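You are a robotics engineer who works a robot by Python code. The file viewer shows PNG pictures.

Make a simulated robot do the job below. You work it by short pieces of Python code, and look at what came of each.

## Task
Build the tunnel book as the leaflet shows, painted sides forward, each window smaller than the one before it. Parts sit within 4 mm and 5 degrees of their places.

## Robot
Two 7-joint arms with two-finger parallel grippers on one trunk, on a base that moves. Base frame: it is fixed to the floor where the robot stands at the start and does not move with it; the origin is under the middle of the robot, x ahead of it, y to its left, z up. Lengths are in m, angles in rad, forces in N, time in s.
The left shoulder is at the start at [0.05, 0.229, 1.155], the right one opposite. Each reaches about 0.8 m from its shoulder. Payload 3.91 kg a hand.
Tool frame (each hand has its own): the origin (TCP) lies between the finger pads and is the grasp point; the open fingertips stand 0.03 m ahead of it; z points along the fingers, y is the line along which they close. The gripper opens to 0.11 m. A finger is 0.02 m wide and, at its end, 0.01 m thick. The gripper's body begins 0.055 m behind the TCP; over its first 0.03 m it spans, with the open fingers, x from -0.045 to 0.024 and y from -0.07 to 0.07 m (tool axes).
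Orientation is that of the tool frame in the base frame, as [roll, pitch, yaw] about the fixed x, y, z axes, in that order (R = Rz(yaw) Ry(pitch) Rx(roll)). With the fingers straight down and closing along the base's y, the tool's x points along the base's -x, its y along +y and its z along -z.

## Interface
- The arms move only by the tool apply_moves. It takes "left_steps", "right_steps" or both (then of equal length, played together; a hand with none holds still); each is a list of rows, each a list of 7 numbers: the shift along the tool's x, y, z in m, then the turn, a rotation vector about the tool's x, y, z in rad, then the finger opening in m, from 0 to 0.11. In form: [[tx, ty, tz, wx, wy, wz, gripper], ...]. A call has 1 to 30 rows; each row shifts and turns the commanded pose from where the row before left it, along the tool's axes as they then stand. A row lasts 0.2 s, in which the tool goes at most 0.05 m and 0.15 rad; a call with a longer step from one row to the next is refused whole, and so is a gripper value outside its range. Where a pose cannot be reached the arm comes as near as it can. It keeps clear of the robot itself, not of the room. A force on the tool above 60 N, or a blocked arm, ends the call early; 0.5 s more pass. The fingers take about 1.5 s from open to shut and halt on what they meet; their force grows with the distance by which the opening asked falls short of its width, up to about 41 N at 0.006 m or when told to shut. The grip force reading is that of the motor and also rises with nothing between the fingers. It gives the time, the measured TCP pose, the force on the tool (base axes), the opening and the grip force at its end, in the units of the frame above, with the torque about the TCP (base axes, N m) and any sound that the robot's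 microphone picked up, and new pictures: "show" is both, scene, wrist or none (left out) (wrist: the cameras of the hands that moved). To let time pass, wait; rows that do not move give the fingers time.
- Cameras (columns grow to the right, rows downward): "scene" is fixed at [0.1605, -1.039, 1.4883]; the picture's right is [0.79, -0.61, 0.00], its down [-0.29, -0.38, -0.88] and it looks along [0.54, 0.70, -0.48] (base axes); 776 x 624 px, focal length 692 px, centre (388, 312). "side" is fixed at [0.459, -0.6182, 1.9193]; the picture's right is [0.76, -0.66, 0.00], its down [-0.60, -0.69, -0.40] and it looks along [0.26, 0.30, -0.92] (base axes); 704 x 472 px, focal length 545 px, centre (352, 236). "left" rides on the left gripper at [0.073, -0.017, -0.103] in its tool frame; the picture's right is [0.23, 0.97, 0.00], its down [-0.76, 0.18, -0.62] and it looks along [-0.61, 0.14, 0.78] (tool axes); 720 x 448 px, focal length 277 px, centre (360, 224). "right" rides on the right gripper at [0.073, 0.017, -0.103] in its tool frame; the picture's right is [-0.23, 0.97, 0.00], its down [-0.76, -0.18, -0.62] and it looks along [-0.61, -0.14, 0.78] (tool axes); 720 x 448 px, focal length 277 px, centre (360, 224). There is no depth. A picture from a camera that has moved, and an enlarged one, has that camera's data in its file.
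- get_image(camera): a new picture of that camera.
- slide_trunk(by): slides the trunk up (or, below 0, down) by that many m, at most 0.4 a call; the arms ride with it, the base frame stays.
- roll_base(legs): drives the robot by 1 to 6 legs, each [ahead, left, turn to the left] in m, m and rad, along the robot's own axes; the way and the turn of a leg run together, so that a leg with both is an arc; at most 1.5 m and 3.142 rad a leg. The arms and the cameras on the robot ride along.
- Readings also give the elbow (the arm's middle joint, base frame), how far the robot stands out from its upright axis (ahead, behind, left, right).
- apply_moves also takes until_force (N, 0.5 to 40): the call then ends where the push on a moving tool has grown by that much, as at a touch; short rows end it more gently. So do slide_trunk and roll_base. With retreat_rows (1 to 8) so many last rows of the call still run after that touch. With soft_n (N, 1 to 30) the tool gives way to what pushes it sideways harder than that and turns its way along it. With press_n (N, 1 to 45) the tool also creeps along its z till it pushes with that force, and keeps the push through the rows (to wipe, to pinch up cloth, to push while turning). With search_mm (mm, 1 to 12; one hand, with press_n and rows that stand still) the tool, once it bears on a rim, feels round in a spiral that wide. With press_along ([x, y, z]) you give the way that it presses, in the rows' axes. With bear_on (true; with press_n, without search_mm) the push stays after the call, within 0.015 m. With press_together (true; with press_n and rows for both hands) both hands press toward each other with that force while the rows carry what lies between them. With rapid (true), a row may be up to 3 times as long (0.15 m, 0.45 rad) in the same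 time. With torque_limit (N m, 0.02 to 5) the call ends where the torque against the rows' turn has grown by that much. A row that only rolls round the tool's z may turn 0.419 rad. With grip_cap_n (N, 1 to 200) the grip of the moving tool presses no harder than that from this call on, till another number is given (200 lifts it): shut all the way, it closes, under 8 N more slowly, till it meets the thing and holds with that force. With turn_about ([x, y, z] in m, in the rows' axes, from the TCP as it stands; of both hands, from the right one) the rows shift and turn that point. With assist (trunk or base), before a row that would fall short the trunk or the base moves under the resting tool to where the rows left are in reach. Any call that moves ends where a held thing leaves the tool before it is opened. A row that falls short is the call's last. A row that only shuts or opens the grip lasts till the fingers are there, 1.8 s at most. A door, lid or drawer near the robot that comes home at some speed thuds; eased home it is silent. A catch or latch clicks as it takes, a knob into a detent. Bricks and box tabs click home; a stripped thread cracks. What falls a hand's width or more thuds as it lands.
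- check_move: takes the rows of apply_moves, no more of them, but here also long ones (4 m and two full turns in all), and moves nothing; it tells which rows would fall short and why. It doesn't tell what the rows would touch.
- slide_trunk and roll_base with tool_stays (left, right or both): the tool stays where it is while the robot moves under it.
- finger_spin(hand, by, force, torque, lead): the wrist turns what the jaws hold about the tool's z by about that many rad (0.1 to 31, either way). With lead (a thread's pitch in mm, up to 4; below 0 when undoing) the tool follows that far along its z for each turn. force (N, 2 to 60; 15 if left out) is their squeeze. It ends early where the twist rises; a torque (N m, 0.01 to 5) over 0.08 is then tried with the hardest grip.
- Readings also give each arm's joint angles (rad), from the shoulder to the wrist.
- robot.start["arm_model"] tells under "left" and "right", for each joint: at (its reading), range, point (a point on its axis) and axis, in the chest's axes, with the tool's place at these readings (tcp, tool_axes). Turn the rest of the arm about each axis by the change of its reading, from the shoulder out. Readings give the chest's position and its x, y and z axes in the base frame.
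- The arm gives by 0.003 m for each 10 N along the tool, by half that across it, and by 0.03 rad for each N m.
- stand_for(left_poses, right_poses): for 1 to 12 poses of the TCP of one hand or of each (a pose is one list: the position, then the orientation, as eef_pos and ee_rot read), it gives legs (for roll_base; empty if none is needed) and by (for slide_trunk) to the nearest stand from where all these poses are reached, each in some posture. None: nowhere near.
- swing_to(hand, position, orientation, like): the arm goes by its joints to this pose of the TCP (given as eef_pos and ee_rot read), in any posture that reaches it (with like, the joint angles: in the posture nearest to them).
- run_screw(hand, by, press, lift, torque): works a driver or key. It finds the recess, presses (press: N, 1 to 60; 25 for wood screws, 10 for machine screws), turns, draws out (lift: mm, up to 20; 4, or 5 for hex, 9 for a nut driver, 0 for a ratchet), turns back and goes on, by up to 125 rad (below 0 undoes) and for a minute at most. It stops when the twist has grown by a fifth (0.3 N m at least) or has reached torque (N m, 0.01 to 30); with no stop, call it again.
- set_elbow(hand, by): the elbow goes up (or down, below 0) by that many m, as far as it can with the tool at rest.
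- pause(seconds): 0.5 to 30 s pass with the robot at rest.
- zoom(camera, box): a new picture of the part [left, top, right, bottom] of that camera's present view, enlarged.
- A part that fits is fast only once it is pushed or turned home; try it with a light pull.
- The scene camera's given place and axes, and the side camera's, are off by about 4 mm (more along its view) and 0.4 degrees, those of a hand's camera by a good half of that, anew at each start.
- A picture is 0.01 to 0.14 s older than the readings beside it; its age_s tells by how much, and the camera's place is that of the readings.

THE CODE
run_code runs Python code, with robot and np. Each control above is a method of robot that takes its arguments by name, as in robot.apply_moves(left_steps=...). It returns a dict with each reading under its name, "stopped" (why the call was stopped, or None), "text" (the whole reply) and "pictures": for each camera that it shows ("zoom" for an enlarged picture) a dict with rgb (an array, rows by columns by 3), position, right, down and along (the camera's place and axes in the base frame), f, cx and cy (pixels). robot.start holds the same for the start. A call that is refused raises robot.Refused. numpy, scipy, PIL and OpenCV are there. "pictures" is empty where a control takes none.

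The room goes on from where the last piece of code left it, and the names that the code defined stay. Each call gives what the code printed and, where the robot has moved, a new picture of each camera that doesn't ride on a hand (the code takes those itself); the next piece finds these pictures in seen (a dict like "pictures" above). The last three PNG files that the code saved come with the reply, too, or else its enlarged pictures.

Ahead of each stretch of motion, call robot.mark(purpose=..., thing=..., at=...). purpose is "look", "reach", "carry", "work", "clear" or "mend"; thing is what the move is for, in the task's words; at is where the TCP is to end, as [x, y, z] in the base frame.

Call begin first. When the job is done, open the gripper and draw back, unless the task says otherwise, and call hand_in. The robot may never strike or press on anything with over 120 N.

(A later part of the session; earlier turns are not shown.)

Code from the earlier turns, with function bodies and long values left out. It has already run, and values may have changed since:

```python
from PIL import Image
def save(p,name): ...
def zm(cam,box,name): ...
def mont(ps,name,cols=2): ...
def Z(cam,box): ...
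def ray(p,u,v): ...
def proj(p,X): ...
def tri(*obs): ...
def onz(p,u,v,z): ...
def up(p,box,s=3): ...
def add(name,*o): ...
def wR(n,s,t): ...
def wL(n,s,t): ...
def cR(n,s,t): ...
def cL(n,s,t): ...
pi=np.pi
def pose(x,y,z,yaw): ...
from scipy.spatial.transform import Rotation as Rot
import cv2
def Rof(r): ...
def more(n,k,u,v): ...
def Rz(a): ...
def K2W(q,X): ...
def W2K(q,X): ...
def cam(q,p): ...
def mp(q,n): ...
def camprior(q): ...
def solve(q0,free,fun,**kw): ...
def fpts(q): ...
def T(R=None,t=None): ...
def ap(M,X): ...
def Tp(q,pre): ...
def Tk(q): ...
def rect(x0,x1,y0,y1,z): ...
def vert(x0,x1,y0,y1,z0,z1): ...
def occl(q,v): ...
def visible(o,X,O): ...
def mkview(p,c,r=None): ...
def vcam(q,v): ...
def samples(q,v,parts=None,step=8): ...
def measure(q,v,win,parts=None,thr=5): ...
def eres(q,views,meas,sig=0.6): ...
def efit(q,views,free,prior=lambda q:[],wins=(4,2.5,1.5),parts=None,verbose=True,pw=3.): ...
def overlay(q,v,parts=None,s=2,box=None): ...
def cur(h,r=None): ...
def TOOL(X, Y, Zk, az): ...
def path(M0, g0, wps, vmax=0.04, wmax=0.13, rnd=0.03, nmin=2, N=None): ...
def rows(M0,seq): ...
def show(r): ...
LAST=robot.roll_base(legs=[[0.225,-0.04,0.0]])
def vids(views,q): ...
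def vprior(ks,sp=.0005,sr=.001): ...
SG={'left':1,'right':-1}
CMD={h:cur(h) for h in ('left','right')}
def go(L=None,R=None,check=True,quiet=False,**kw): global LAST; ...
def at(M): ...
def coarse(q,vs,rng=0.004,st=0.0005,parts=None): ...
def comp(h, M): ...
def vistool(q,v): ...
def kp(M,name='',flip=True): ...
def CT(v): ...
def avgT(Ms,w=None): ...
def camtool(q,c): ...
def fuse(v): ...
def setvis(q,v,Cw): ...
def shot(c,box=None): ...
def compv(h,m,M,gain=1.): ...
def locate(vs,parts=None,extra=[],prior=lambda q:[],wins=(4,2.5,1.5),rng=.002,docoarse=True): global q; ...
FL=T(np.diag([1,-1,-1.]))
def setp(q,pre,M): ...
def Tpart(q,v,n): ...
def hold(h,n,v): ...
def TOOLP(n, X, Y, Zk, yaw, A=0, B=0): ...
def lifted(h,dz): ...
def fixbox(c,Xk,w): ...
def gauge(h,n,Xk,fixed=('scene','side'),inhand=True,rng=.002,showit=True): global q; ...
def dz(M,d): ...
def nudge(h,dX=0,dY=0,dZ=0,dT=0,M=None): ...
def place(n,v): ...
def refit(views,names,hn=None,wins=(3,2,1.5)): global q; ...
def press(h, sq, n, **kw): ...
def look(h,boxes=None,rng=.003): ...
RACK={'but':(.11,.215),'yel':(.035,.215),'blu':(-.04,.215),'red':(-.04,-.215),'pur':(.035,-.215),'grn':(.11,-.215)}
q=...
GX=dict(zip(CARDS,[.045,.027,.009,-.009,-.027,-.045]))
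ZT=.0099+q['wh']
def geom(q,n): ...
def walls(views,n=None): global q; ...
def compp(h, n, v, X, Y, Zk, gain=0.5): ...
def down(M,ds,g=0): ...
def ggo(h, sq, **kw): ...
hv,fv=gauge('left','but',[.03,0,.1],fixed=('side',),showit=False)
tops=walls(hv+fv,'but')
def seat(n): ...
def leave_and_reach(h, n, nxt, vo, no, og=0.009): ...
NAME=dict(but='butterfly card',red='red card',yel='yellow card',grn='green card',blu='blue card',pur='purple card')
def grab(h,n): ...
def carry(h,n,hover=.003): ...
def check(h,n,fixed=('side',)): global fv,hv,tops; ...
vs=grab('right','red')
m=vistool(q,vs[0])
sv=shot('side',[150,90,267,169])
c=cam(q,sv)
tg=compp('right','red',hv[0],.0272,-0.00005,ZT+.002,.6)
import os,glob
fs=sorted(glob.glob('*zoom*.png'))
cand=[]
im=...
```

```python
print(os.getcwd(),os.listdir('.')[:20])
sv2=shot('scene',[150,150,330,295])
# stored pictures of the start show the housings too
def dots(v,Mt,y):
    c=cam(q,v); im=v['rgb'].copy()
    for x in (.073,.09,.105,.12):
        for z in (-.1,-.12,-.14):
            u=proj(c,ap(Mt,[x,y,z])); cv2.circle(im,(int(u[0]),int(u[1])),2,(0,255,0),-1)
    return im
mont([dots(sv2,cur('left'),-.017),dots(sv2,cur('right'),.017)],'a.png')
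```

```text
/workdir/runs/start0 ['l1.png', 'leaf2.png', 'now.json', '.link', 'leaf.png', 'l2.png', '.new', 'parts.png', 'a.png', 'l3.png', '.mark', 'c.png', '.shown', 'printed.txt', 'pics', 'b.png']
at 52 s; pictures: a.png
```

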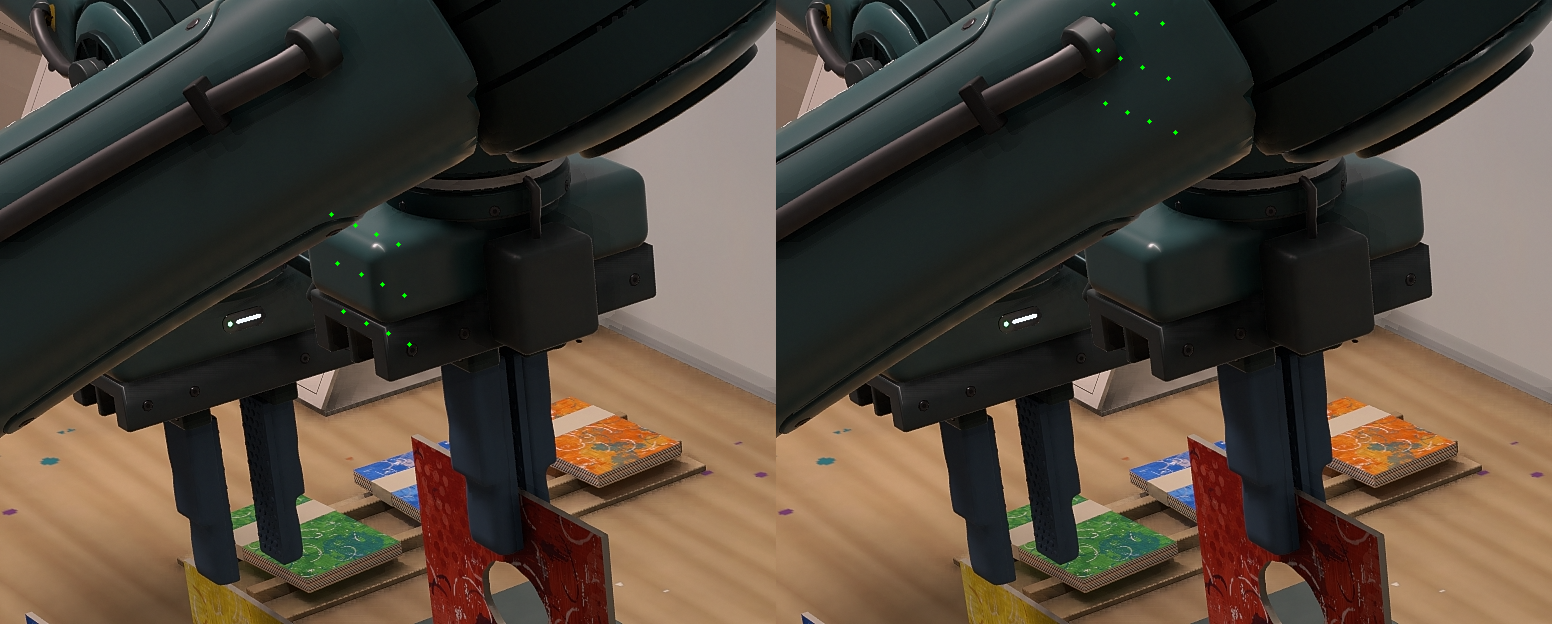

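View /workdir/runs/start0

```text
172M	/workdir/runs/start0
628K	/workdir/runs/start0/a.png
408K	/workdir/runs/start0/b.png
820K	/workdir/runs/start0/c.png
1.2M	/workdir/runs/start0/l1.png
1.3M	/workdir/runs/start0/l2.png
1.2M	/workdir/runs/start0/l3.png
652K	/workdir/runs/start0/leaf.png
460K	/workdir/runs/start0/leaf2.png
4.0K	/workdir/runs/start0/now.json
668K	/workdir/runs/start0/parts.png
97M	/workdir/runs/start0/pics
4.0K	/workdir/runs/start0/pics/000_left.json
420K	/workdir/runs/start0/pics/000_left.png
4.0K	/workdir/runs/start0/pics/000_right.json
432K	/workdir/runs/start0/pics/000_right.png
4.0K	/workdir/runs/start0/pics/000_scene.json
696K	/workdir/runs/start0/pics/000_scene.png
4.0K	/workdir/runs/start0/pics/000_side.json
544K	/workdir/runs/start0/pics/000_side.png
4.0K	/workdir/runs/start0/pics/001_scene.json
696K	/workdir/runs/start0/pics/001_scene.png
4.0K	/workdir/runs/start0/pics/001_side.json
544K	/workdir/runs/start0/pics/001_side.png
4.0K	/workdir/runs/start0/pics/002_zoom.json
668K	/workdir/runs/start0/pics/002_zoom.png
4.0K	/workdir/runs/start0/pics/003_zoom.json
480K	/workdir/runs/start0/pics/003_zoom.png
4.0K	/workdir/runs/start0/pics/004_zoom.json
696K	/workdir/runs/start0/pics/004_zoom.png
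4.0K	/workdir/runs/start0/pics/005_zoom.json
640K	/workdir/runs/start0/pics/005_zoom.png
4.0K	/workdir/runs/start0/pics/006_zoom.json
628K	/workdir/runs/start0/pics/006_zoom.png
4.0K	/workdir/runs/start0/pics/007_zoom.json
672K	/workdir/runs/start0/pics/007_zoom.png
4.0K	/workdir/runs/start0/pics/008_zoom.json
664K	/workdir/runs/start0/pics/008_zoom.png
4.0K	/workdir/runs/start0/pics/009_zoom.json
652K	/workdir/runs/start0/pics/009_zoom.png
4.0K	/workdir/runs/start0/pics/010_zoom.json
596K	/workdir/runs/start0/pics/010_zoom.png
4.0K	/workdir/runs/start0/pics/011_zoom.json
616K	/workdir/runs/start0/pics/011_zoom.png
4.0K	/workdir/runs/start0/pics/012_zoom.json
424K	/workdir/runs/start0/pics/012_zoom.png
4.0K	/workdir/runs/start0/pics/013_left.json
424K	/workdir/runs/start0/pics/013_left.png
4.0K	/workdir/runs/start0/pics/014_right.json
436K	/workdir/runs/start0/pics/014_right.png
4.0K	/workdir/runs/start0/pics/015_zoom.json
648K	/workdir/runs/start0/pics/015_zoom.png
4.0K	/workdir/runs/start0/pics/016_zoom.json
464K	/workdir/runs/start0/pics/016_zoom.png
4.0K	/workdir/runs/start0/pics/017_zoom.json
672K	/workdir/runs/start0/pics/017_zoom.png
4.0K	/workdir/runs/start0/pics/018_zoom.json
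440K	/workdir/runs/start0/pics/018_zoom.png
4.0K	/workdir/runs/start0/pics/019_zoom.json
608K	/workdir/runs/start0/pics/019_zoom.png
4.0K	/workdir/runs/start0/pics/020_zoom.json
440K	/workdir/runs/start0/pics/020_zoom.png
4.0K	/workdir/runs/start0/pics/021_zoom.json
668K	/workdir/runs/start0/pics/021_zoom.png
4.0K	/workdir/runs/start0/pics/022_zoom.json
440K	/workdir/runs/start0/pics/022_zoom.png
4.0K	/workdir/runs/start0/pics/023_zoom.json
572K	/workdir/runs/start0/pics/023_zoom.png
4.0K	/workdir/runs/start0/pics/024_zoom.json
376K	/workdir/runs/start0/pics/024_zoom.png
4.0K	/workdir/runs/start0/pics/025_zoom.json
556K	/workdir/runs/start0/pics/025_zoom.png
4.0K	/workdir/runs/start0/pics/026_zoom.json
396K	/workdir/runs/start0/pics/026_zoom.png
4.0K	/workdir/runs/start0/pics/027_zoom.json
404K	/workdir/runs/start0/pics/027_zoom.png
4.0K	/workdir/runs/start0/pics/029_scene.json
696K	/workdir/runs/start0/pics/029_scene.png
4.0K	/workdir/runs/start0/pics/029_side.json
544K	/workdir/runs/start0/pics/029_side.png
4.0K	/workdir/runs/start0/pics/030_zoom.json
404K	/workdir/runs/start0/pics/030_zoom.png
4.0K	/workdir/runs/start0/pics/031_zoom.json
392K	/workdir/runs/start0/pics/031_zoom.png
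4.0K	/workdir/runs/start0/pics/032_zoom.json
388K	/workdir/runs/start0/pics/032_zoom.png
4.0K	/workdir/runs/start0/pics/033_zoom.json
400K	/workdir/runs/start0/pics/033_zoom.png
4.0K	/workdir/runs/start0/pics/034_zoom.json
424K	/workdir/runs/start0/pics/034_zoom.png
4.0K	/workdir/runs/start0/pics/035_scene.json
704K	/workdir/runs/start0/pics/035_scene.png
4.0K	/workdir/runs/start0/pics/036_scene.json
704K	/workdir/runs/start0/pics/036_scene.png
4.0K	/workdir/runs/start0/pics/036_side.json
540K	/workdir/runs/start0/pics/036_side.png
4.0K	/workdir/runs/start0/pics/037_left.json
412K	/workdir/runs/start0/pics/037_left.png
4.0K	/workdir/runs/start0/pics/038_right.json
452K	/workdir/runs/start0/pics/038_right.png
4.0K	/workdir/runs/start0/pics/039_zoom.json
588K	/workdir/runs/start0/pics/039_zoom.png
4.0K	/workdir/runs/start0/pics/040_zoom.json
396K	/workdir/runs/start0/pics/040_zoom.png
4.0K	/workdir/runs/start0/pics/041_zoom.json
388K	/workdir/runs/start0/pics/041_zoom.png
4.0K	/workdir/runs/start0/pics/042_zoom.json
388K	/workdir/runs/start0/pics/042_zoom.png
4.0K	/workdir/runs/start0/pics/043_zoom.json
408K	/workdir/runs/start0/pics/043_zoom.png
4.0K	/workdir/runs/start0/pics/044_zoom.json
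412K	/workdir/runs/start0/pics/044_zoom.png
4.0K	/workdir/runs/start0/pics/046_scene.json
704K	/workdir/runs/start0/pics/046_scene.png
4.0K	/workdir/runs/start0/pics/046_side.json
540K	/workdir/runs/start0/pics/046_side.png
4.0K	/workdir/runs/start0/pics/049_left.json
388K	/workdir/runs/start0/pics/049_left.png
4.0K	/workdir/runs/start0/pics/050_right.json
424K	/workdir/runs/start0/pics/050_right.png
4.0K	/workdir/runs/start0/pics/051_scene.json
700K	/workdir/runs/start0/pics/051_scene.png
4.0K	/workdir/runs/start0/pics/051_side.json
540K	/workdir/runs/start0/pics/051_side.png
4.0K	/workdir/runs/start0/pics/052_zoom.json
356K	/workdir/runs/start0/pics/052_zoom.png
4.0K	/workdir/runs/start0/pics/053_zoom.json
388K	/workdir/runs/start0/pics/053_zoom.png
4.0K	/workdir/runs/start0/pics/054_zoom.json
376K	/workdir/runs/start0/pics/054_zoom.png
4.0K	/workdir/runs/start0/pics/055_zoom.json
400K	/workdir/runs/start0/pics/055_zoom.png
4.0K	/workdir/runs/start0/pics/058_zoom.json
332K	/workdir/runs/start0/pics/058_zoom.png
4.0K	/workdir/runs/start0/pics/059_zoom.json
360K	/workdir/runs/start0/pics/059_zoom.png
4.0K	/workdir/runs/start0/pics/060_zoom.json
356K	/workdir/runs/start0/pics/060_zoom.png
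4.0K	/workdir/runs/start0/pics/061_zoom.json
360K	/workdir/runs/start0/pics/061_zoom.png
4.0K	/workdir/runs/start0/pics/062_scene.json
696K	/workdir/runs/start0/pics/062_scene.png
4.0K	/workdir/runs/start0/pics/062_side.json
540K	/workdir/runs/start0/pics/062_side.png
4.0K	/workdir/runs/start0/pics/065_zoom.json
344K	/workdir/runs/start0/pics/065_zoom.png
4.0K	/workdir/runs/start0/pics/066_zoom.json
360K	/workdir/runs/start0/pics/066_zoom.png
4.0K	/workdir/runs/start0/pics/067_zoom.json
356K	/workdir/runs/start0/pics/067_zoom.png
4.0K	/workdir/runs/start0/pics/068_zoom.json
372K	/workdir/runs/start0/pics/068_zoom.png
4.0K	/workdir/runs/start0/pics/069_scene.json
696K	/workdir/runs/start0/pics/069_scene.png
4.0K	/workdir/runs/start0/pics/069_side.json
540K	/workdir/runs/start0/pics/069_side.png
4.0K	/workdir/runs/start0/pics/072_left.json
396K	/workdir/runs/start0/pics/072_left.png
4.0K	/workdir/runs/start0/pics/073_zoom.json
612K	/workdir/runs/start0/pics/073_zoom.png
4.0K	/workdir/runs/start0/pics/074_scene.json
700K	/workdir/runs/start0/pics/074_scene.png
4.0K	/workdir/runs/start0/pics/074_side.json
544K	/workdir/runs/start0/pics/074_side.png
4.0K	/workdir/runs/start0/pics/075_zoom.json
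336K	/workdir/runs/start0/pics/075_zoom.png
4.0K	/workdir/runs/start0/pics/076_zoom.json
368K	/workdir/runs/start0/pics/076_zoom.png
4.0K	/workdir/runs/start0/pics/077_zoom.json
368K	/workdir/runs/start0/pics/077_zoom.png
4.0K	/workdir/runs/start0/pics/078_zoom.json
600K	/workdir/runs/start0/pics/078_zoom.png
4.0K	/workdir/runs/start0/pics/079_zoom.json
424K	/workdir/runs/start0/pics/079_zoom.png
4.0K	/workdir/runs/start0/pics/082_zoom.json
336K	/workdir/runs/start0/pics/082_zoom.png
4.0K	/workdir/runs/start0/pics/083_zoom.json
376K	/workdir/runs/start0/pics/083_zoom.png
4.0K	/workdir/runs/start0/pics/084_zoom.json
380K	/workdir/runs/start0/pics/084_zoom.png
4.0K	/workdir/runs/start0/pics/085_zoom.json
< truncated lines 182-241 >
688K	/workdir/runs/start0/pics/121_scene.png
4.0K	/workdir/runs/start0/pics/121_side.json
540K	/workdir/runs/start0/pics/121_side.png
4.0K	/workdir/runs/start0/pics/124_zoom.json
336K	/workdir/runs/start0/pics/124_zoom.png
4.0K	/workdir/runs/start0/pics/125_zoom.json
372K	/workdir/runs/start0/pics/125_zoom.png
4.0K	/workdir/runs/start0/pics/126_zoom.json
392K	/workdir/runs/start0/pics/126_zoom.png
4.0K	/workdir/runs/start0/pics/127_zoom.json
608K	/workdir/runs/start0/pics/127_zoom.png
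4.0K	/workdir/runs/start0/pics/128_scene.json
688K	/workdir/runs/start0/pics/128_scene.png
4.0K	/workdir/runs/start0/pics/128_side.json
540K	/workdir/runs/start0/pics/128_side.png
4.0K	/workdir/runs/start0/pics/131_zoom.json
332K	/workdir/runs/start0/pics/131_zoom.png
4.0K	/workdir/runs/start0/pics/132_zoom.json
368K	/workdir/runs/start0/pics/132_zoom.png
4.0K	/workdir/runs/start0/pics/133_zoom.json
384K	/workdir/runs/start0/pics/133_zoom.png
4.0K	/workdir/runs/start0/pics/134_zoom.json
604K	/workdir/runs/start0/pics/134_zoom.png
4.0K	/workdir/runs/start0/pics/135_scene.json
688K	/workdir/runs/start0/pics/135_scene.png
4.0K	/workdir/runs/start0/pics/135_side.json
540K	/workdir/runs/start0/pics/135_side.png
4.0K	/workdir/runs/start0/pics/136_zoom.json
320K	/workdir/runs/start0/pics/136_zoom.png
4.0K	/workdir/runs/start0/pics/137_zoom.json
320K	/workdir/runs/start0/pics/137_zoom.png
4.0K	/workdir/runs/start0/pics/138_zoom.json
600K	/workdir/runs/start0/pics/138_zoom.png
4.0K	/workdir/runs/start0/pics/141_zoom.json
332K	/workdir/runs/start0/pics/141_zoom.png
4.0K	/workdir/runs/start0/pics/142_zoom.json
388K	/workdir/runs/start0/pics/142_zoom.png
4.0K	/workdir/runs/start0/pics/143_zoom.json
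380K	/workdir/runs/start0/pics/143_zoom.png
4.0K	/workdir/runs/start0/pics/144_zoom.json
608K	/workdir/runs/start0/pics/144_zoom.png
4.0K	/workdir/runs/start0/pics/145_zoom.json
320K	/workdir/runs/start0/pics/145_zoom.png
4.0K	/workdir/runs/start0/pics/146_zoom.json
316K	/workdir/runs/start0/pics/146_zoom.png
4.0K	/workdir/runs/start0/pics/147_scene.json
688K	/workdir/runs/start0/pics/147_scene.png
4.0K	/workdir/runs/start0/pics/147_side.json
540K	/workdir/runs/start0/pics/147_side.png
4.0K	/workdir/runs/start0/pics/150_zoom.json
332K	/workdir/runs/start0/pics/150_zoom.png
4.0K	/workdir/runs/start0/pics/151_zoom.json
368K	/workdir/runs/start0/pics/151_zoom.png
4.0K	/workdir/runs/start0/pics/152_zoom.json
380K	/workdir/runs/start0/pics/152_zoom.png
4.0K	/workdir/runs/start0/pics/153_zoom.json
608K	/workdir/runs/start0/pics/153_zoom.png
4.0K	/workdir/runs/start0/pics/154_zoom.json
352K	/workdir/runs/start0/pics/154_zoom.png
4.0K	/workdir/runs/start0/pics/155_zoom.json
388K	/workdir/runs/start0/pics/155_zoom.png
4.0K	/workdir/runs/start0/pics/156_zoom.json
332K	/workdir/runs/start0/pics/156_zoom.png
4.0K	/workdir/runs/start0/pics/157_scene.json
688K	/workdir/runs/start0/pics/157_scene.png
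4.0K	/workdir/runs/start0/pics/157_side.json
540K	/workdir/runs/start0/pics/157_side.png
4.0K	/workdir/runs/start0/pics/162_zoom.json
336K	/workdir/runs/start0/pics/162_zoom.png
4.0K	/workdir/runs/start0/pics/163_zoom.json
372K	/workdir/runs/start0/pics/163_zoom.png
4.0K	/workdir/runs/start0/pics/164_zoom.json
316K	/workdir/runs/start0/pics/164_zoom.png
4.0K	/workdir/runs/start0/pics/165_zoom.json
380K	/workdir/runs/start0/pics/165_zoom.png
4.0K	/workdir/runs/start0/pics/166_zoom.json
400K	/workdir/runs/start0/pics/166_zoom.png
4.0K	/workdir/runs/start0/pics/167_zoom.json
408K	/workdir/runs/start0/pics/167_zoom.png
4.0K	/workdir/runs/start0/pics/168_scene.json
684K	/workdir/runs/start0/pics/168_scene.png
4.0K	/workdir/runs/start0/pics/168_side.json
544K	/workdir/runs/start0/pics/168_side.png
4.0K	/workdir/runs/start0/pics/171_zoom.json
340K	/workdir/runs/start0/pics/171_zoom.png
4.0K	/workdir/runs/start0/pics/172_zoom.json
360K	/workdir/runs/start0/pics/172_zoom.png
4.0K	/workdir/runs/start0/pics/173_zoom.json
432K	/workdir/runs/start0/pics/173_zoom.png
4.0K	/workdir/runs/start0/pics/174_scene.json
684K	/workdir/runs/start0/pics/174_scene.png
4.0K	/workdir/runs/start0/pics/174_side.json
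544K	/workdir/runs/start0/pics/174_side.png
4.0K	/workdir/runs/start0/pics/177_zoom.json
372K	/workdir/runs/start0/pics/177_zoom.png
4.0K	/workdir/runs/start0/pics/178_zoom.json
392K	/workdir/runs/start0/pics/178_zoom.png
4.0K	/workdir/runs/start0/pics/179_zoom.json
408K	/workdir/runs/start0/pics/179_zoom.png
4.0K	/workdir/runs/start0/pics/180_zoom.json
432K	/workdir/runs/start0/pics/180_zoom.png
4.0K	/workdir/runs/start0/pics/181_scene.json
688K	/workdir/runs/start0/pics/181_scene.png
4.0K	/workdir/runs/start0/pics/181_side.json
544K	/workdir/runs/start0/pics/181_side.png
4.0K	/workdir/runs/start0/pics/182_zoom.json
340K	/workdir/runs/start0/pics/182_zoom.png
4.0K	/workdir/runs/start0/pics/185_zoom.json
360K	/workdir/runs/start0/pics/185_zoom.png
4.0K	/workdir/runs/start0/pics/186_zoom.json
392K	/workdir/runs/start0/pics/186_zoom.png
4.0K	/workdir/runs/start0/pics/187_zoom.json
412K	/workdir/runs/start0/pics/187_zoom.png
4.0K	/workdir/runs/start0/pics/188_zoom.json
436K	/workdir/runs/start0/pics/188_zoom.png
4.0K	/workdir/runs/start0/pics/189_zoom.json
348K	/workdir/runs/start0/pics/189_zoom.png
4.0K	/workdir/runs/start0/pics/190_scene.json
688K	/workdir/runs/start0/pics/190_scene.png
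4.0K	/workdir/runs/start0/pics/190_side.json
544K	/workdir/runs/start0/pics/190_side.png
4.0K	/workdir/runs/start0/pics/193_zoom.json
340K	/workdir/runs/start0/pics/193_zoom.png
4.0K	/workdir/runs/start0/pics/194_zoom.json
372K	/workdir/runs/start0/pics/194_zoom.png
4.0K	/workdir/runs/start0/pics/195_zoom.json
404K	/workdir/runs/start0/pics/195_zoom.png
4.0K	/workdir/runs/start0/pics/196_zoom.json
444K	/workdir/runs/start0/pics/196_zoom.png
4.0K	/workdir/runs/start0/pics/197_scene.json
684K	/workdir/runs/start0/pics/197_scene.png
4.0K	/workdir/runs/start0/pics/197_side.json
548K	/workdir/runs/start0/pics/197_side.png
4.0K	/workdir/runs/start0/pics/198_zoom.json
380K	/workdir/runs/start0/pics/198_zoom.png
4.0K	/workdir/runs/start0/pics/199_zoom.json
404K	/workdir/runs/start0/pics/199_zoom.png
4.0K	/workdir/runs/start0/pics/200_zoom.json
400K	/workdir/runs/start0/pics/200_zoom.png
4.0K	/workdir/runs/start0/pics/205_zoom.json
384K	/workdir/runs/start0/pics/205_zoom.png
4.0K	/workdir/runs/start0/pics/206_zoom.json
400K	/workdir/runs/start0/pics/206_zoom.png
4.0K	/workdir/runs/start0/pics/207_zoom.json
416K	/workdir/runs/start0/pics/207_zoom.png
4.0K	/workdir/runs/start0/pics/208_zoom.json
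440K	/workdir/runs/start0/pics/208_zoom.png
4.0K	/workdir/runs/start0/pics/209_scene.json
684K	/workdir/runs/start0/pics/209_scene.png
4.0K	/workdir/runs/start0/pics/209_side.json
544K	/workdir/runs/start0/pics/209_side.png
4.0K	/workdir/runs/start0/pics/212_zoom.json
380K	/workdir/runs/start0/pics/212_zoom.png
4.0K	/workdir/runs/start0/pics/213_zoom.json
404K	/workdir/runs/start0/pics/213_zoom.png
4.0K	/workdir/runs/start0/pics/214_zoom.json
408K	/workdir/runs/start0/pics/214_zoom.png
4.0K	/workdir/runs/start0/pics/217_zoom.json
368K	/workdir/runs/start0/pics/217_zoom.png
4.0K	/workdir/runs/start0/pics/218_zoom.json
408K	/workdir/runs/start0/pics/218_zoom.png
4.0K	/workdir/runs/start0/pics/219_zoom.json
436K	/workdir/runs/start0/pics/219_zoom.png
4.0K	/workdir/runs/start0/pics/220_zoom.json
644K	/workdir/runs/start0/pics/220_zoom.png
4.0K	/workdir/runs/start0/pics/221_zoom.json
352K	/workdir/runs/start0/pics/221_zoom.png
4.0K	/workdir/runs/start0/pics/222_scene.json
692K	/workdir/runs/start0/pics/222_scene.png
4.0K	/workdir/runs/start0/pics/222_side.json
544K	/workdir/runs/start0/pics/222_side.png
4.0K	/workdir/runs/start0/pics/223_zoom.json
460K	/workdir/runs/start0/pics/223_zoom.png
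4.0K	/workdir/runs/start0/pics/225_scene.json
692K	/workdir/runs/start0/pics/225_scene.png
4.0K	/workdir/runs/start0/pics/225_side.json
544K	/workdir/runs/start0/pics/225_side.png
4.0K	/workdir/runs/start0/pics/226_zoom.json
632K	/workdir/runs/start0/pics/226_zoom.png
0	/workdir/runs/start0/printed.txt
```

```python
v=dict(fv[0]) if False else None
import json
j=json.load(open('pics/196_zoom.json')); print(j)
v={k:(np.array(j[k]) if isinstance(j[k],list) else j[k]) for k in j}; v['cam']='side'; v['rgb']=np.array(Image.open('pics/196_zoom.png').convert('RGB'))
Mt=TOOL(.0457,.0011,.1286,-pi/2)
try:
    im=dots(v,Mt,-.017)
    Ct=Mt@camtool(q,'left'); c=cam(q,v)
    a_,d_=.014,.03
    for sx in(-1,1):
        for sy in(-1,1):
            for z in (0,-d_):
                u=proj(c,ap(Ct,[sx*a_,sy*a_,z])); cv2.circle(im,(int(u[0]),int(u[1])),2,(255,0,0),-1)
    Image.fromarray(cv2.resize(im[0:260,380:660],None,fx=3,fy=3)).save('a.png')
    print(ap(camtool(q,'left'),[[sx*a_,sy*a_,z] for sx in(-1,1) for sy in (-1,1) for z in (0,-d_)]))
except Exception as e: print(e)
```

```text
{'position': [0.459, -0.6182, 1.9193], 'right': [0.755, -0.6557, 0.0], 'down': [-0.6003, -0.6913, -0.4022], 'along': [0.2637, 0.3036, -0.9156], 'f': 3062.9, 'cx': 883.0, 'cy': 275.3, 'age_s': 0.044}
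[[ 0.084  -0.0355 -0.0945]
 [ 0.1021 -0.0398 -0.1181]
 [ 0.0626 -0.0305 -0.1119]
 [ 0.0807 -0.0348 -0.1354]
 [ 0.0904 -0.0082 -0.0946]
 [ 0.1085 -0.0126 -0.1182]
 [ 0.069  -0.0032 -0.1119]
 [ 0.0871 -0.0076 -0.1355]]
at 52 s; pictures: a.png
```

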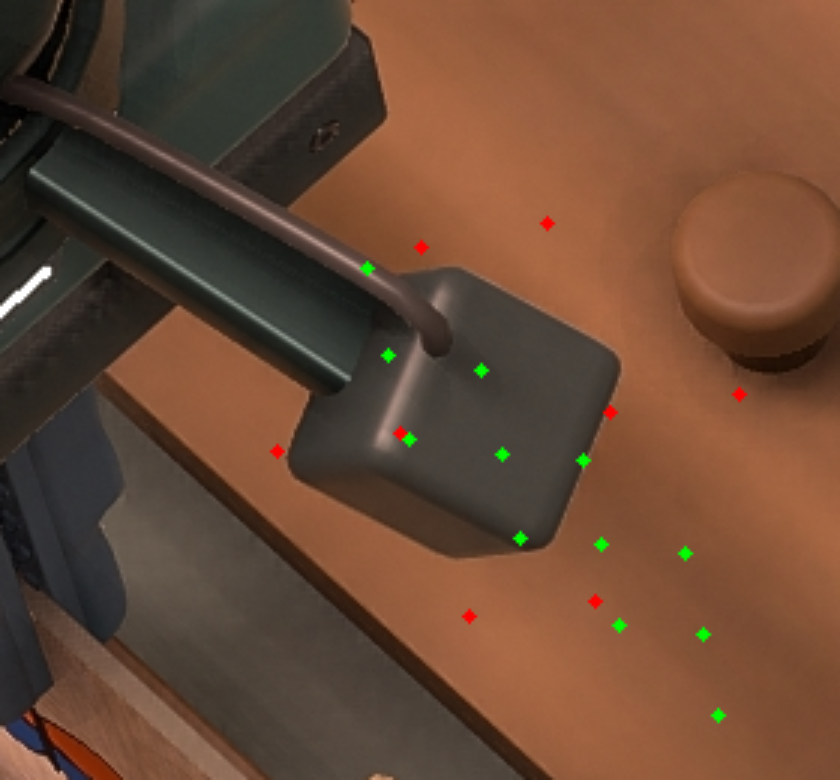

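```python
robot.mark(purpose='carry',thing='red card',at=at(CMD['right']))
LAST=robot.slide_trunk(by=-0.04,tool_stays='both',until_force=5); show(LAST)
check('right','red',fixed=('scene',))
tg=compp('right','red',hv[0],.0272,-0.00005,ZT+.002,.6)
print(robot.check_move(right_steps=rows(CMD['right'],down(tg,[0,.03,.06,.09,.108])))['text'])
```

```text
t 54.8 stopped None
  left kit mm [ 34.26 214.06 146.66] rpy [-0.0006  0.     -1.5679] F [0.0, -1.0, -0.7] M [-0.01, -0.03, 0.01] grip 0.0195 0.1 q [ 1.9   0.61 -1.83  2.08 -1.36  1.39 -0.07]
  right kit mm [ 28.62   0.65 235.96] rpy [-0.0056 -0.003   1.5711] F [-0.3, -0.2, -0.3] M [0.01, 0.02, 0.0] grip 0.0016 41.2 q [-0.89  2.55  1.18  1.97 -1.05  1.39 -0.44]
   ['trunk travel left (down, up): [-0.333, 0.17]', 'robot x, y, heading: [0.2253, -0.044, 0.011]', 'chest position: [0.2279, -0.04, 1.1138]']
coarse vr548_ [-0.5 -1.  -1. ]
n 2403 med px 0.195 {'vr548_X': '-1.05~0.14', 'vr548_Y': '-0.97~0.16', 'vr548_Z': '-0.30~0.18', 'vr548_A': '-0.15~0.71', 'vr548_B': '-2.36~0.52', 'vr548_T': '0.14~0.50', 'hredX': '-0.58~0.12', 'hredY': '0.10~0.07', 'hredZ': '-105.44~0.21', 'hredA': '-3.99~1.60', 'hredB': '1.10~0.78', 'hredT': '-1570.68~1.03'}
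red kit mm [ 28.82  -0.88 130.17] rpy mrad [-1.7 -6.7  1.7]
tool vis kit mm [ 28.09  -0.55 235.61] rpy mrad [  -7.8   -2.3 1572.4]
tool read kit mm [ 28.96   0.37 235.93] rpy mrad [  -5.5   -2.7 1572.2]
tool cmd kit mm [ 27.18   0.16 234.66] rpy mrad [  -1.7   -3.7 1572.9]
wL groove floor tops [[45.13, 59.83, 125.73], [-44.87, 59.82, 125.72]]
wR groove floor tops [[-44.83, -59.93, 125.44], [45.17, -59.99, 125.45]]
red kit mm [ 28.81  -0.89 130.21] rpy mrad [ 0.  -7.   1.3]
 bottom corners [[28.73, 58.69, 130.21], [28.88, -60.46, 130.21]]
every row is in reach
at 55 s; pictures: scene, side, a.png
```

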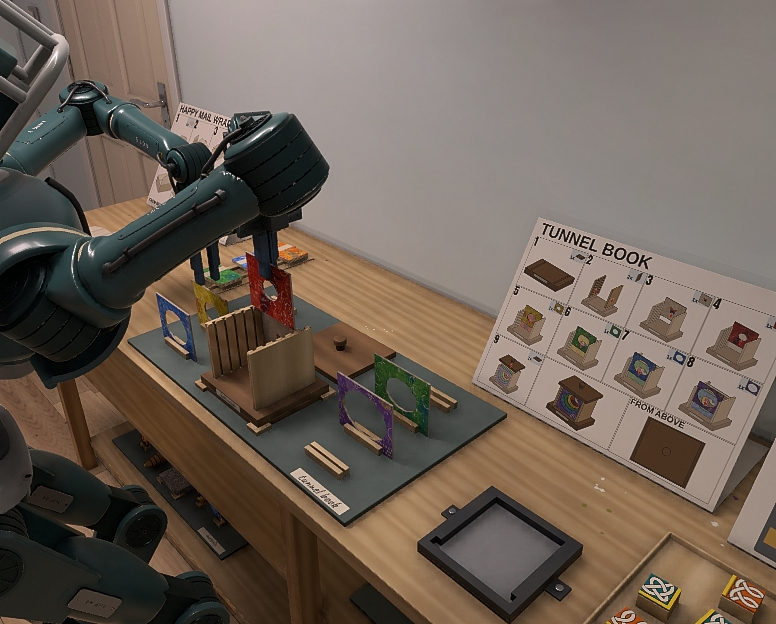

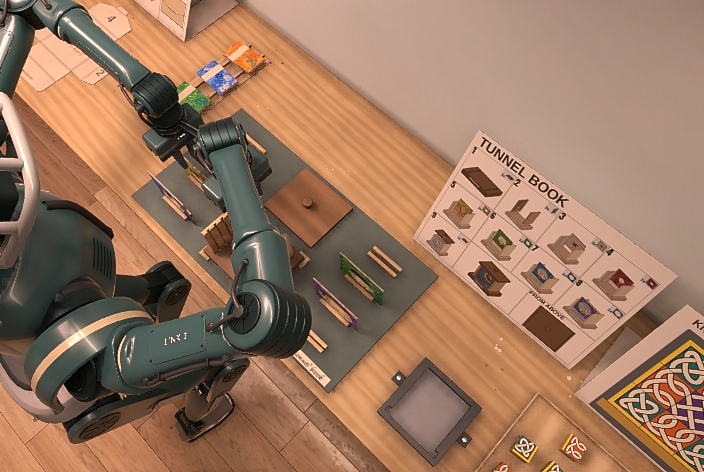

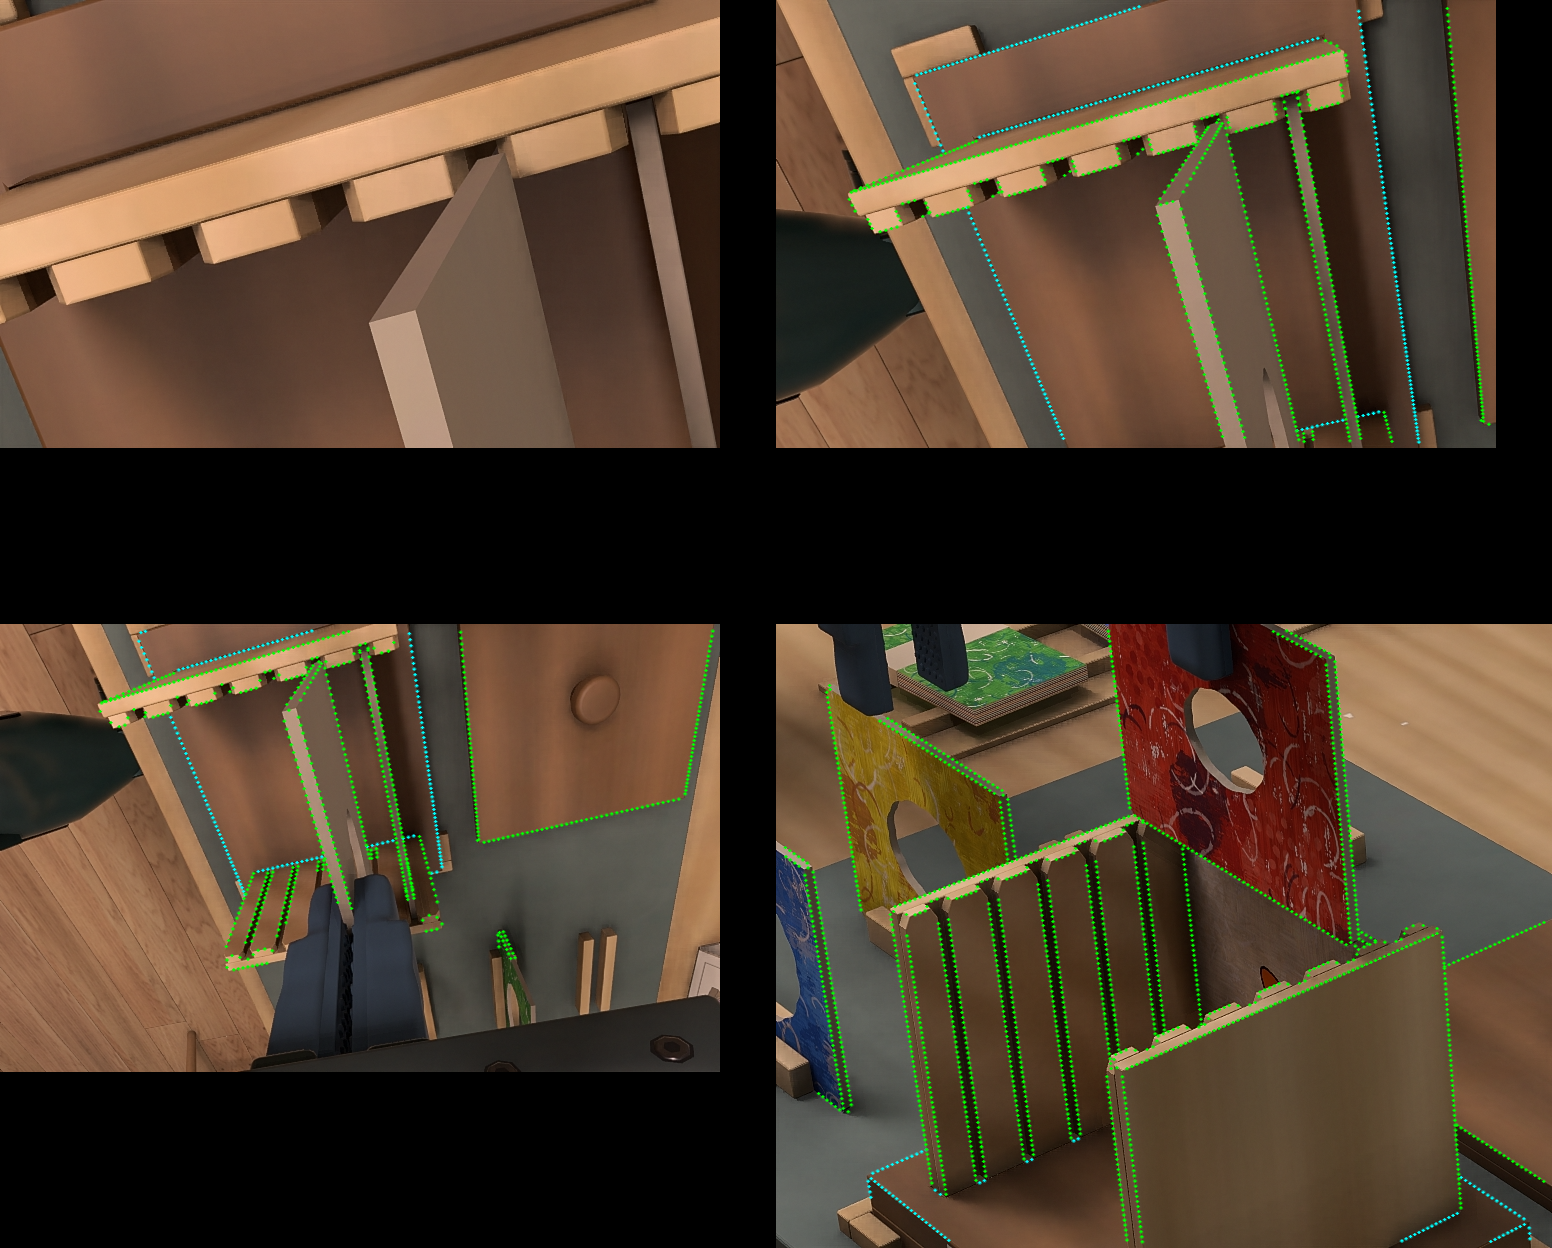

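```python
tg=compp('right','red',hv[0],.0274,-0.0001,ZT+.002,.6)
ggo('right',down(tg,[0,.002,.004,.007,.010,.014]),until_force=3)
check('right','red',fixed=('scene',))
```

```text
t 56.3 stopped None
  left kit mm [ 34.25 213.96 146.16] rpy [-0.0006  0.     -1.5679] F [-0.6, 0.4, -0.2] M [-0.01, 0.01, 0.02] grip 0.0195 0.1 q [ 1.9   0.61 -1.83  2.08 -1.36  1.39 -0.07]
  right kit mm [ 26.73  -0.28 218.26] rpy [ 0.0076 -0.003   1.5721] F [-0.2, -0.5, -1.1] M [-0.02, -0.03, -0.02] grip 0.0016 41.1 q [-0.92  2.56  1.16  1.99 -1.07  1.35 -0.43]
   ["right joints allow a turn about the tool's z of: [3.316, -2.618]", 'trunk travel left (down, up): [-0.333, 0.17]', 'robot x, y, heading: [0.2253, -0.044, 0.011]', 'chest position: [0.228, -0.04, 1.1138]']
coarse vr563_ [0. 0. 0.]
n 2367 med px 0.183 {'vr563_X': '-0.61~0.13', 'vr563_Y': '0.20~0.14', 'vr563_Z': '0.29~0.16', 'vr563_A': '-1.67~0.63', 'vr563_B': '-2.99~0.52', 'vr563_T': '-0.09~0.47', 'hredX': '-0.55~0.15', 'hredY': '0.12~0.09', 'hredZ': '-105.35~0.19', 'hredA': '-3.88~1.83', 'hredB': '1.03~0.94', 'hredT': '-1571.56~1.04'}
red kit mm [ 26.73  -0.38 112.95] rpy mrad [-2.8  5.6  0.6]
tool vis kit mm [ 27.34   0.06 218.3 ] rpy mrad [   4.6   -1.1 1572.1]
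tool read kit mm [ 27.64   0.01 217.91] rpy mrad [   7.4   -3.  1572.2]
tool cmd kit mm [ 26.22   0.94 217.98] rpy mrad [   2.5   -3.7 1572.1]
wL groove floor tops [[45.08, 59.64, 125.7], [-44.92, 59.6, 125.75]]
wR groove floor tops [[-44.85, -59.99, 125.44], [45.15, -60.07, 125.45]]
red kit mm [ 26.68  -0.58 113.  ] rpy mrad [-3.   5.5 -0.1]
 bottom corners [[26.68, 58.99, 112.82], [26.67, -60.16, 113.18]]
at 56 s; pictures: scene, side, a.png
```

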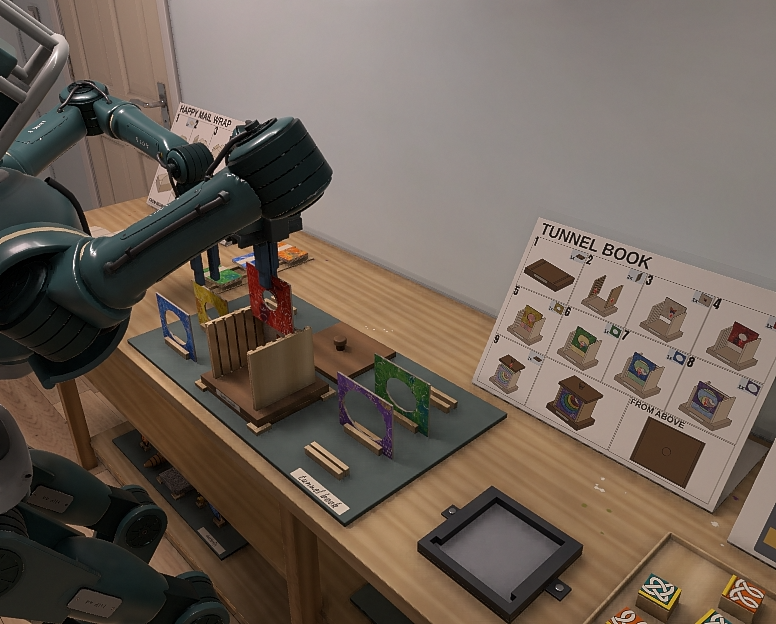

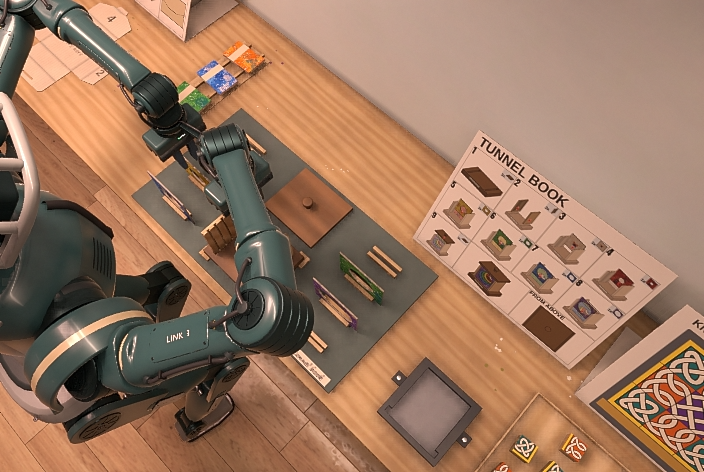

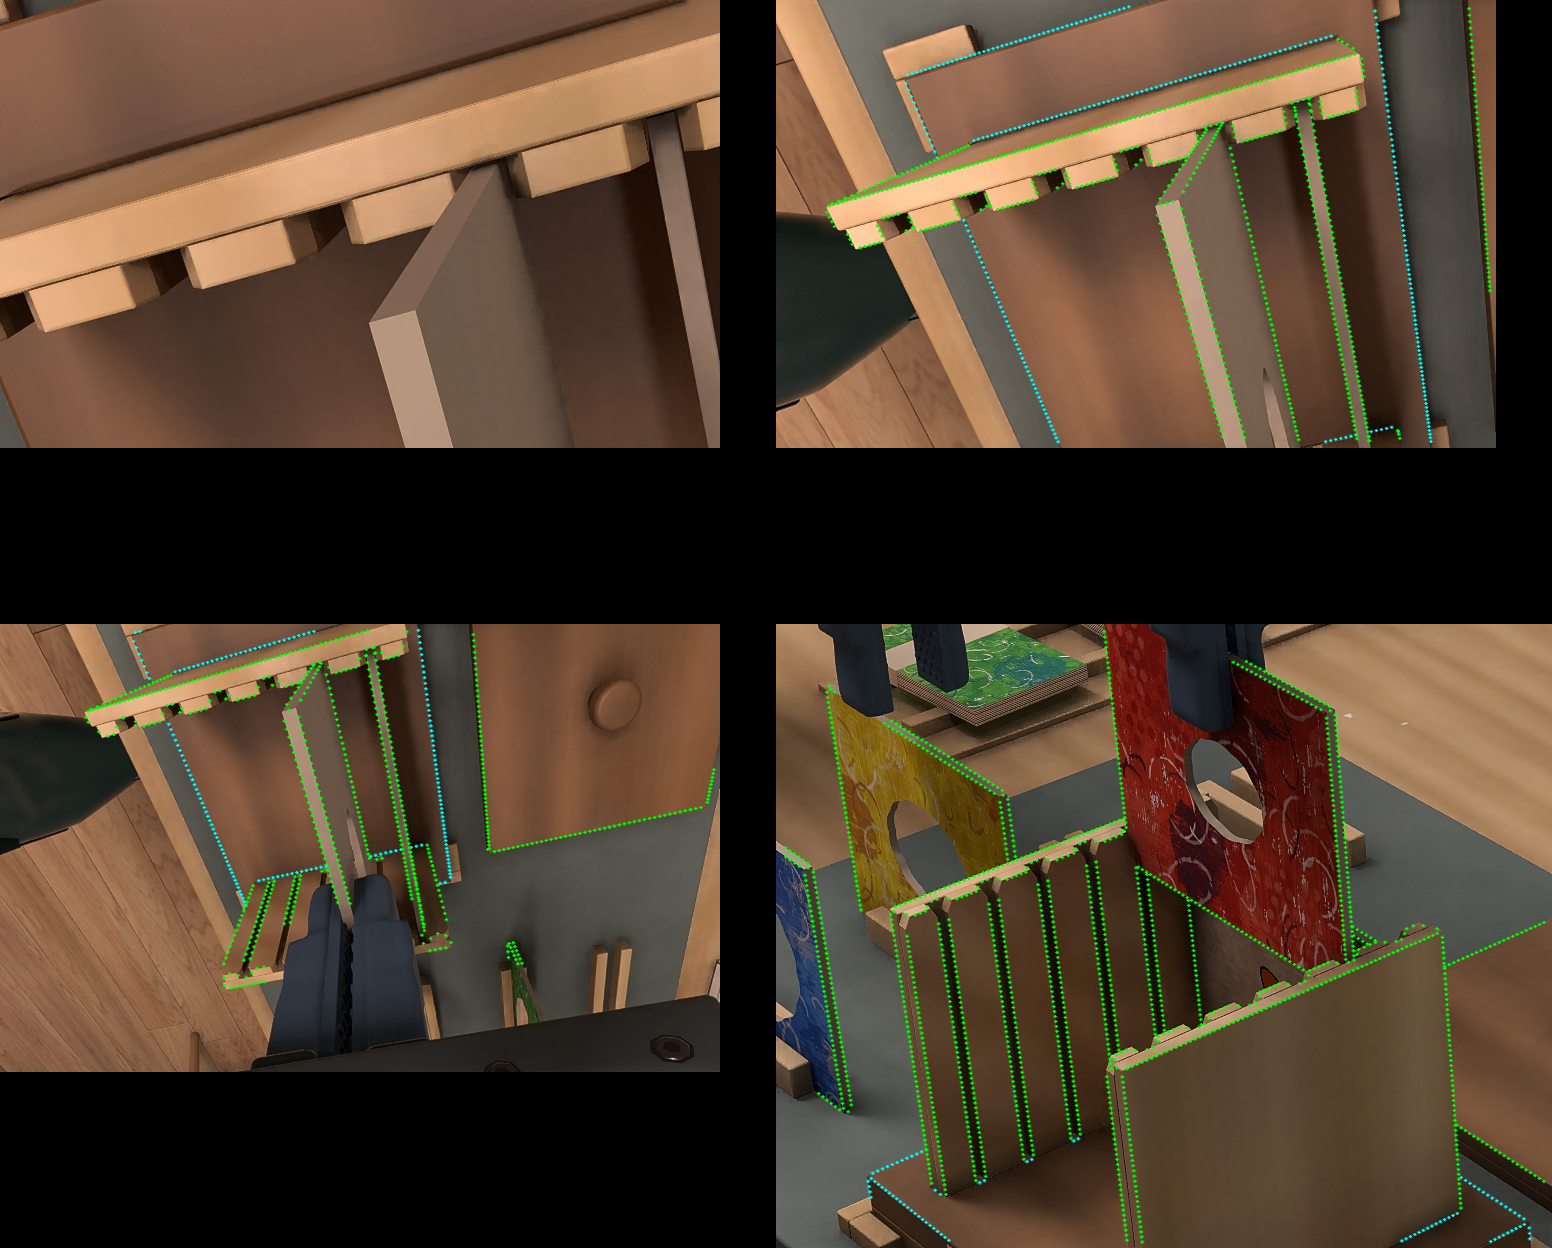

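```python
def slide(h,n,dX=0,dY=0,fixed=('scene',)):
    zb=W2K(q,Tpart(q,hv[0],n)[:3,3])[2]; d=zb-q['bh']; M=nudge(h,dX=dX,dY=dY)
    robot.mark(purpose='work',thing=NAME[n],at=at(dz(M,-d)))
    ds=list(np.linspace(.005,d-.006,7))+[d-.002,d+.001,d+.003,d+.005]
    if ggo(h,down(M,ds),until_force=5): check(h,n,fixed)
slide('right','red',dX=.0001,dY=.0003)
```

```text
t 60.9 stopped stopped in row 10 (right hand): the force on the tool changed by as much as was asked; the commanded pose now lies on the row's line, as far along as the tool got
  left kit mm [ 34.25 213.96 146.16] rpy [-0.0006  0.     -1.5679] F [-0.5, 0.4, -1.1] M [0.03, 0.01, -0.01] grip 0.0195 0.1 q [ 1.9   0.61 -1.83  2.07 -1.36  1.39 -0.07]
  right kit mm [ 27.59  -0.66 126.46] rpy [ 0.0036 -0.003   1.5731] F [-0.3, 0.7, 0.0] M [0.01, 0.04, 0.0] grip 0.0016 40.7 q [-1.12  2.56  1.11  2.04 -1.31  1.23 -0.33]
   ["right joints allow a turn about the tool's z of: [3.316, -2.618]", 'trunk travel left (down, up): [-0.333, 0.17]', 'robot x, y, heading: [0.2253, -0.044, 0.011]', 'chest position: [0.228, -0.04, 1.113]', "stopped in row 10 (right hand): the force on the tool changed by as much as was asked; the commanded pose now lies on the row's line, as far along as the tool got"]
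coarse vr609_ [-0.5  0.   0. ]
n 2082 med px 0.244 {'vr609_X': '-0.32~0.07', 'vr609_Y': '-0.26~0.05', 'vr609_Z': '0.64~0.10', 'vr609_A': '2.51~0.34', 'vr609_B': '-0.31~0.47', 'vr609_T': '-0.82~0.41', 'hredX': '-0.53~0.70', 'hredY': '0.20~0.09', 'hredZ': '-105.39~0.25', 'hredA': '-4.66~4.66', 'hredB': '1.17~1.13', 'hredT': '-1572.76~2.27'}
red kit mm [26.95 -0.05 22.26] rpy mrad [0.6 4.9 0.3]
tool vis kit mm [ 27.53  -0.09 127.65] rpy mrad [   3.7   -5.3 1573. ]
tool read kit mm [ 27.88  -0.13 127.2 ] rpy mrad [   4.2   -2.9 1573.9]
tool cmd kit mm [ 26.32   1.24 126.18] rpy mrad [   2.5   -3.7 1572.1]
wL groove floor tops [[45.04, 59.96, 125.68], [-44.96, 59.91, 125.77]]
wR groove floor tops [[-44.75, -59.69, 125.44], [45.25, -59.78, 125.44]]
red kit mm [26.92 -0.07 22.29] rpy mrad [-2.4  4.3 -0.4]
 bottom corners [[26.95, 59.51, 22.15], [26.9, -59.64, 22.43]]
at 61 s; pictures: scene, side, a.png
```

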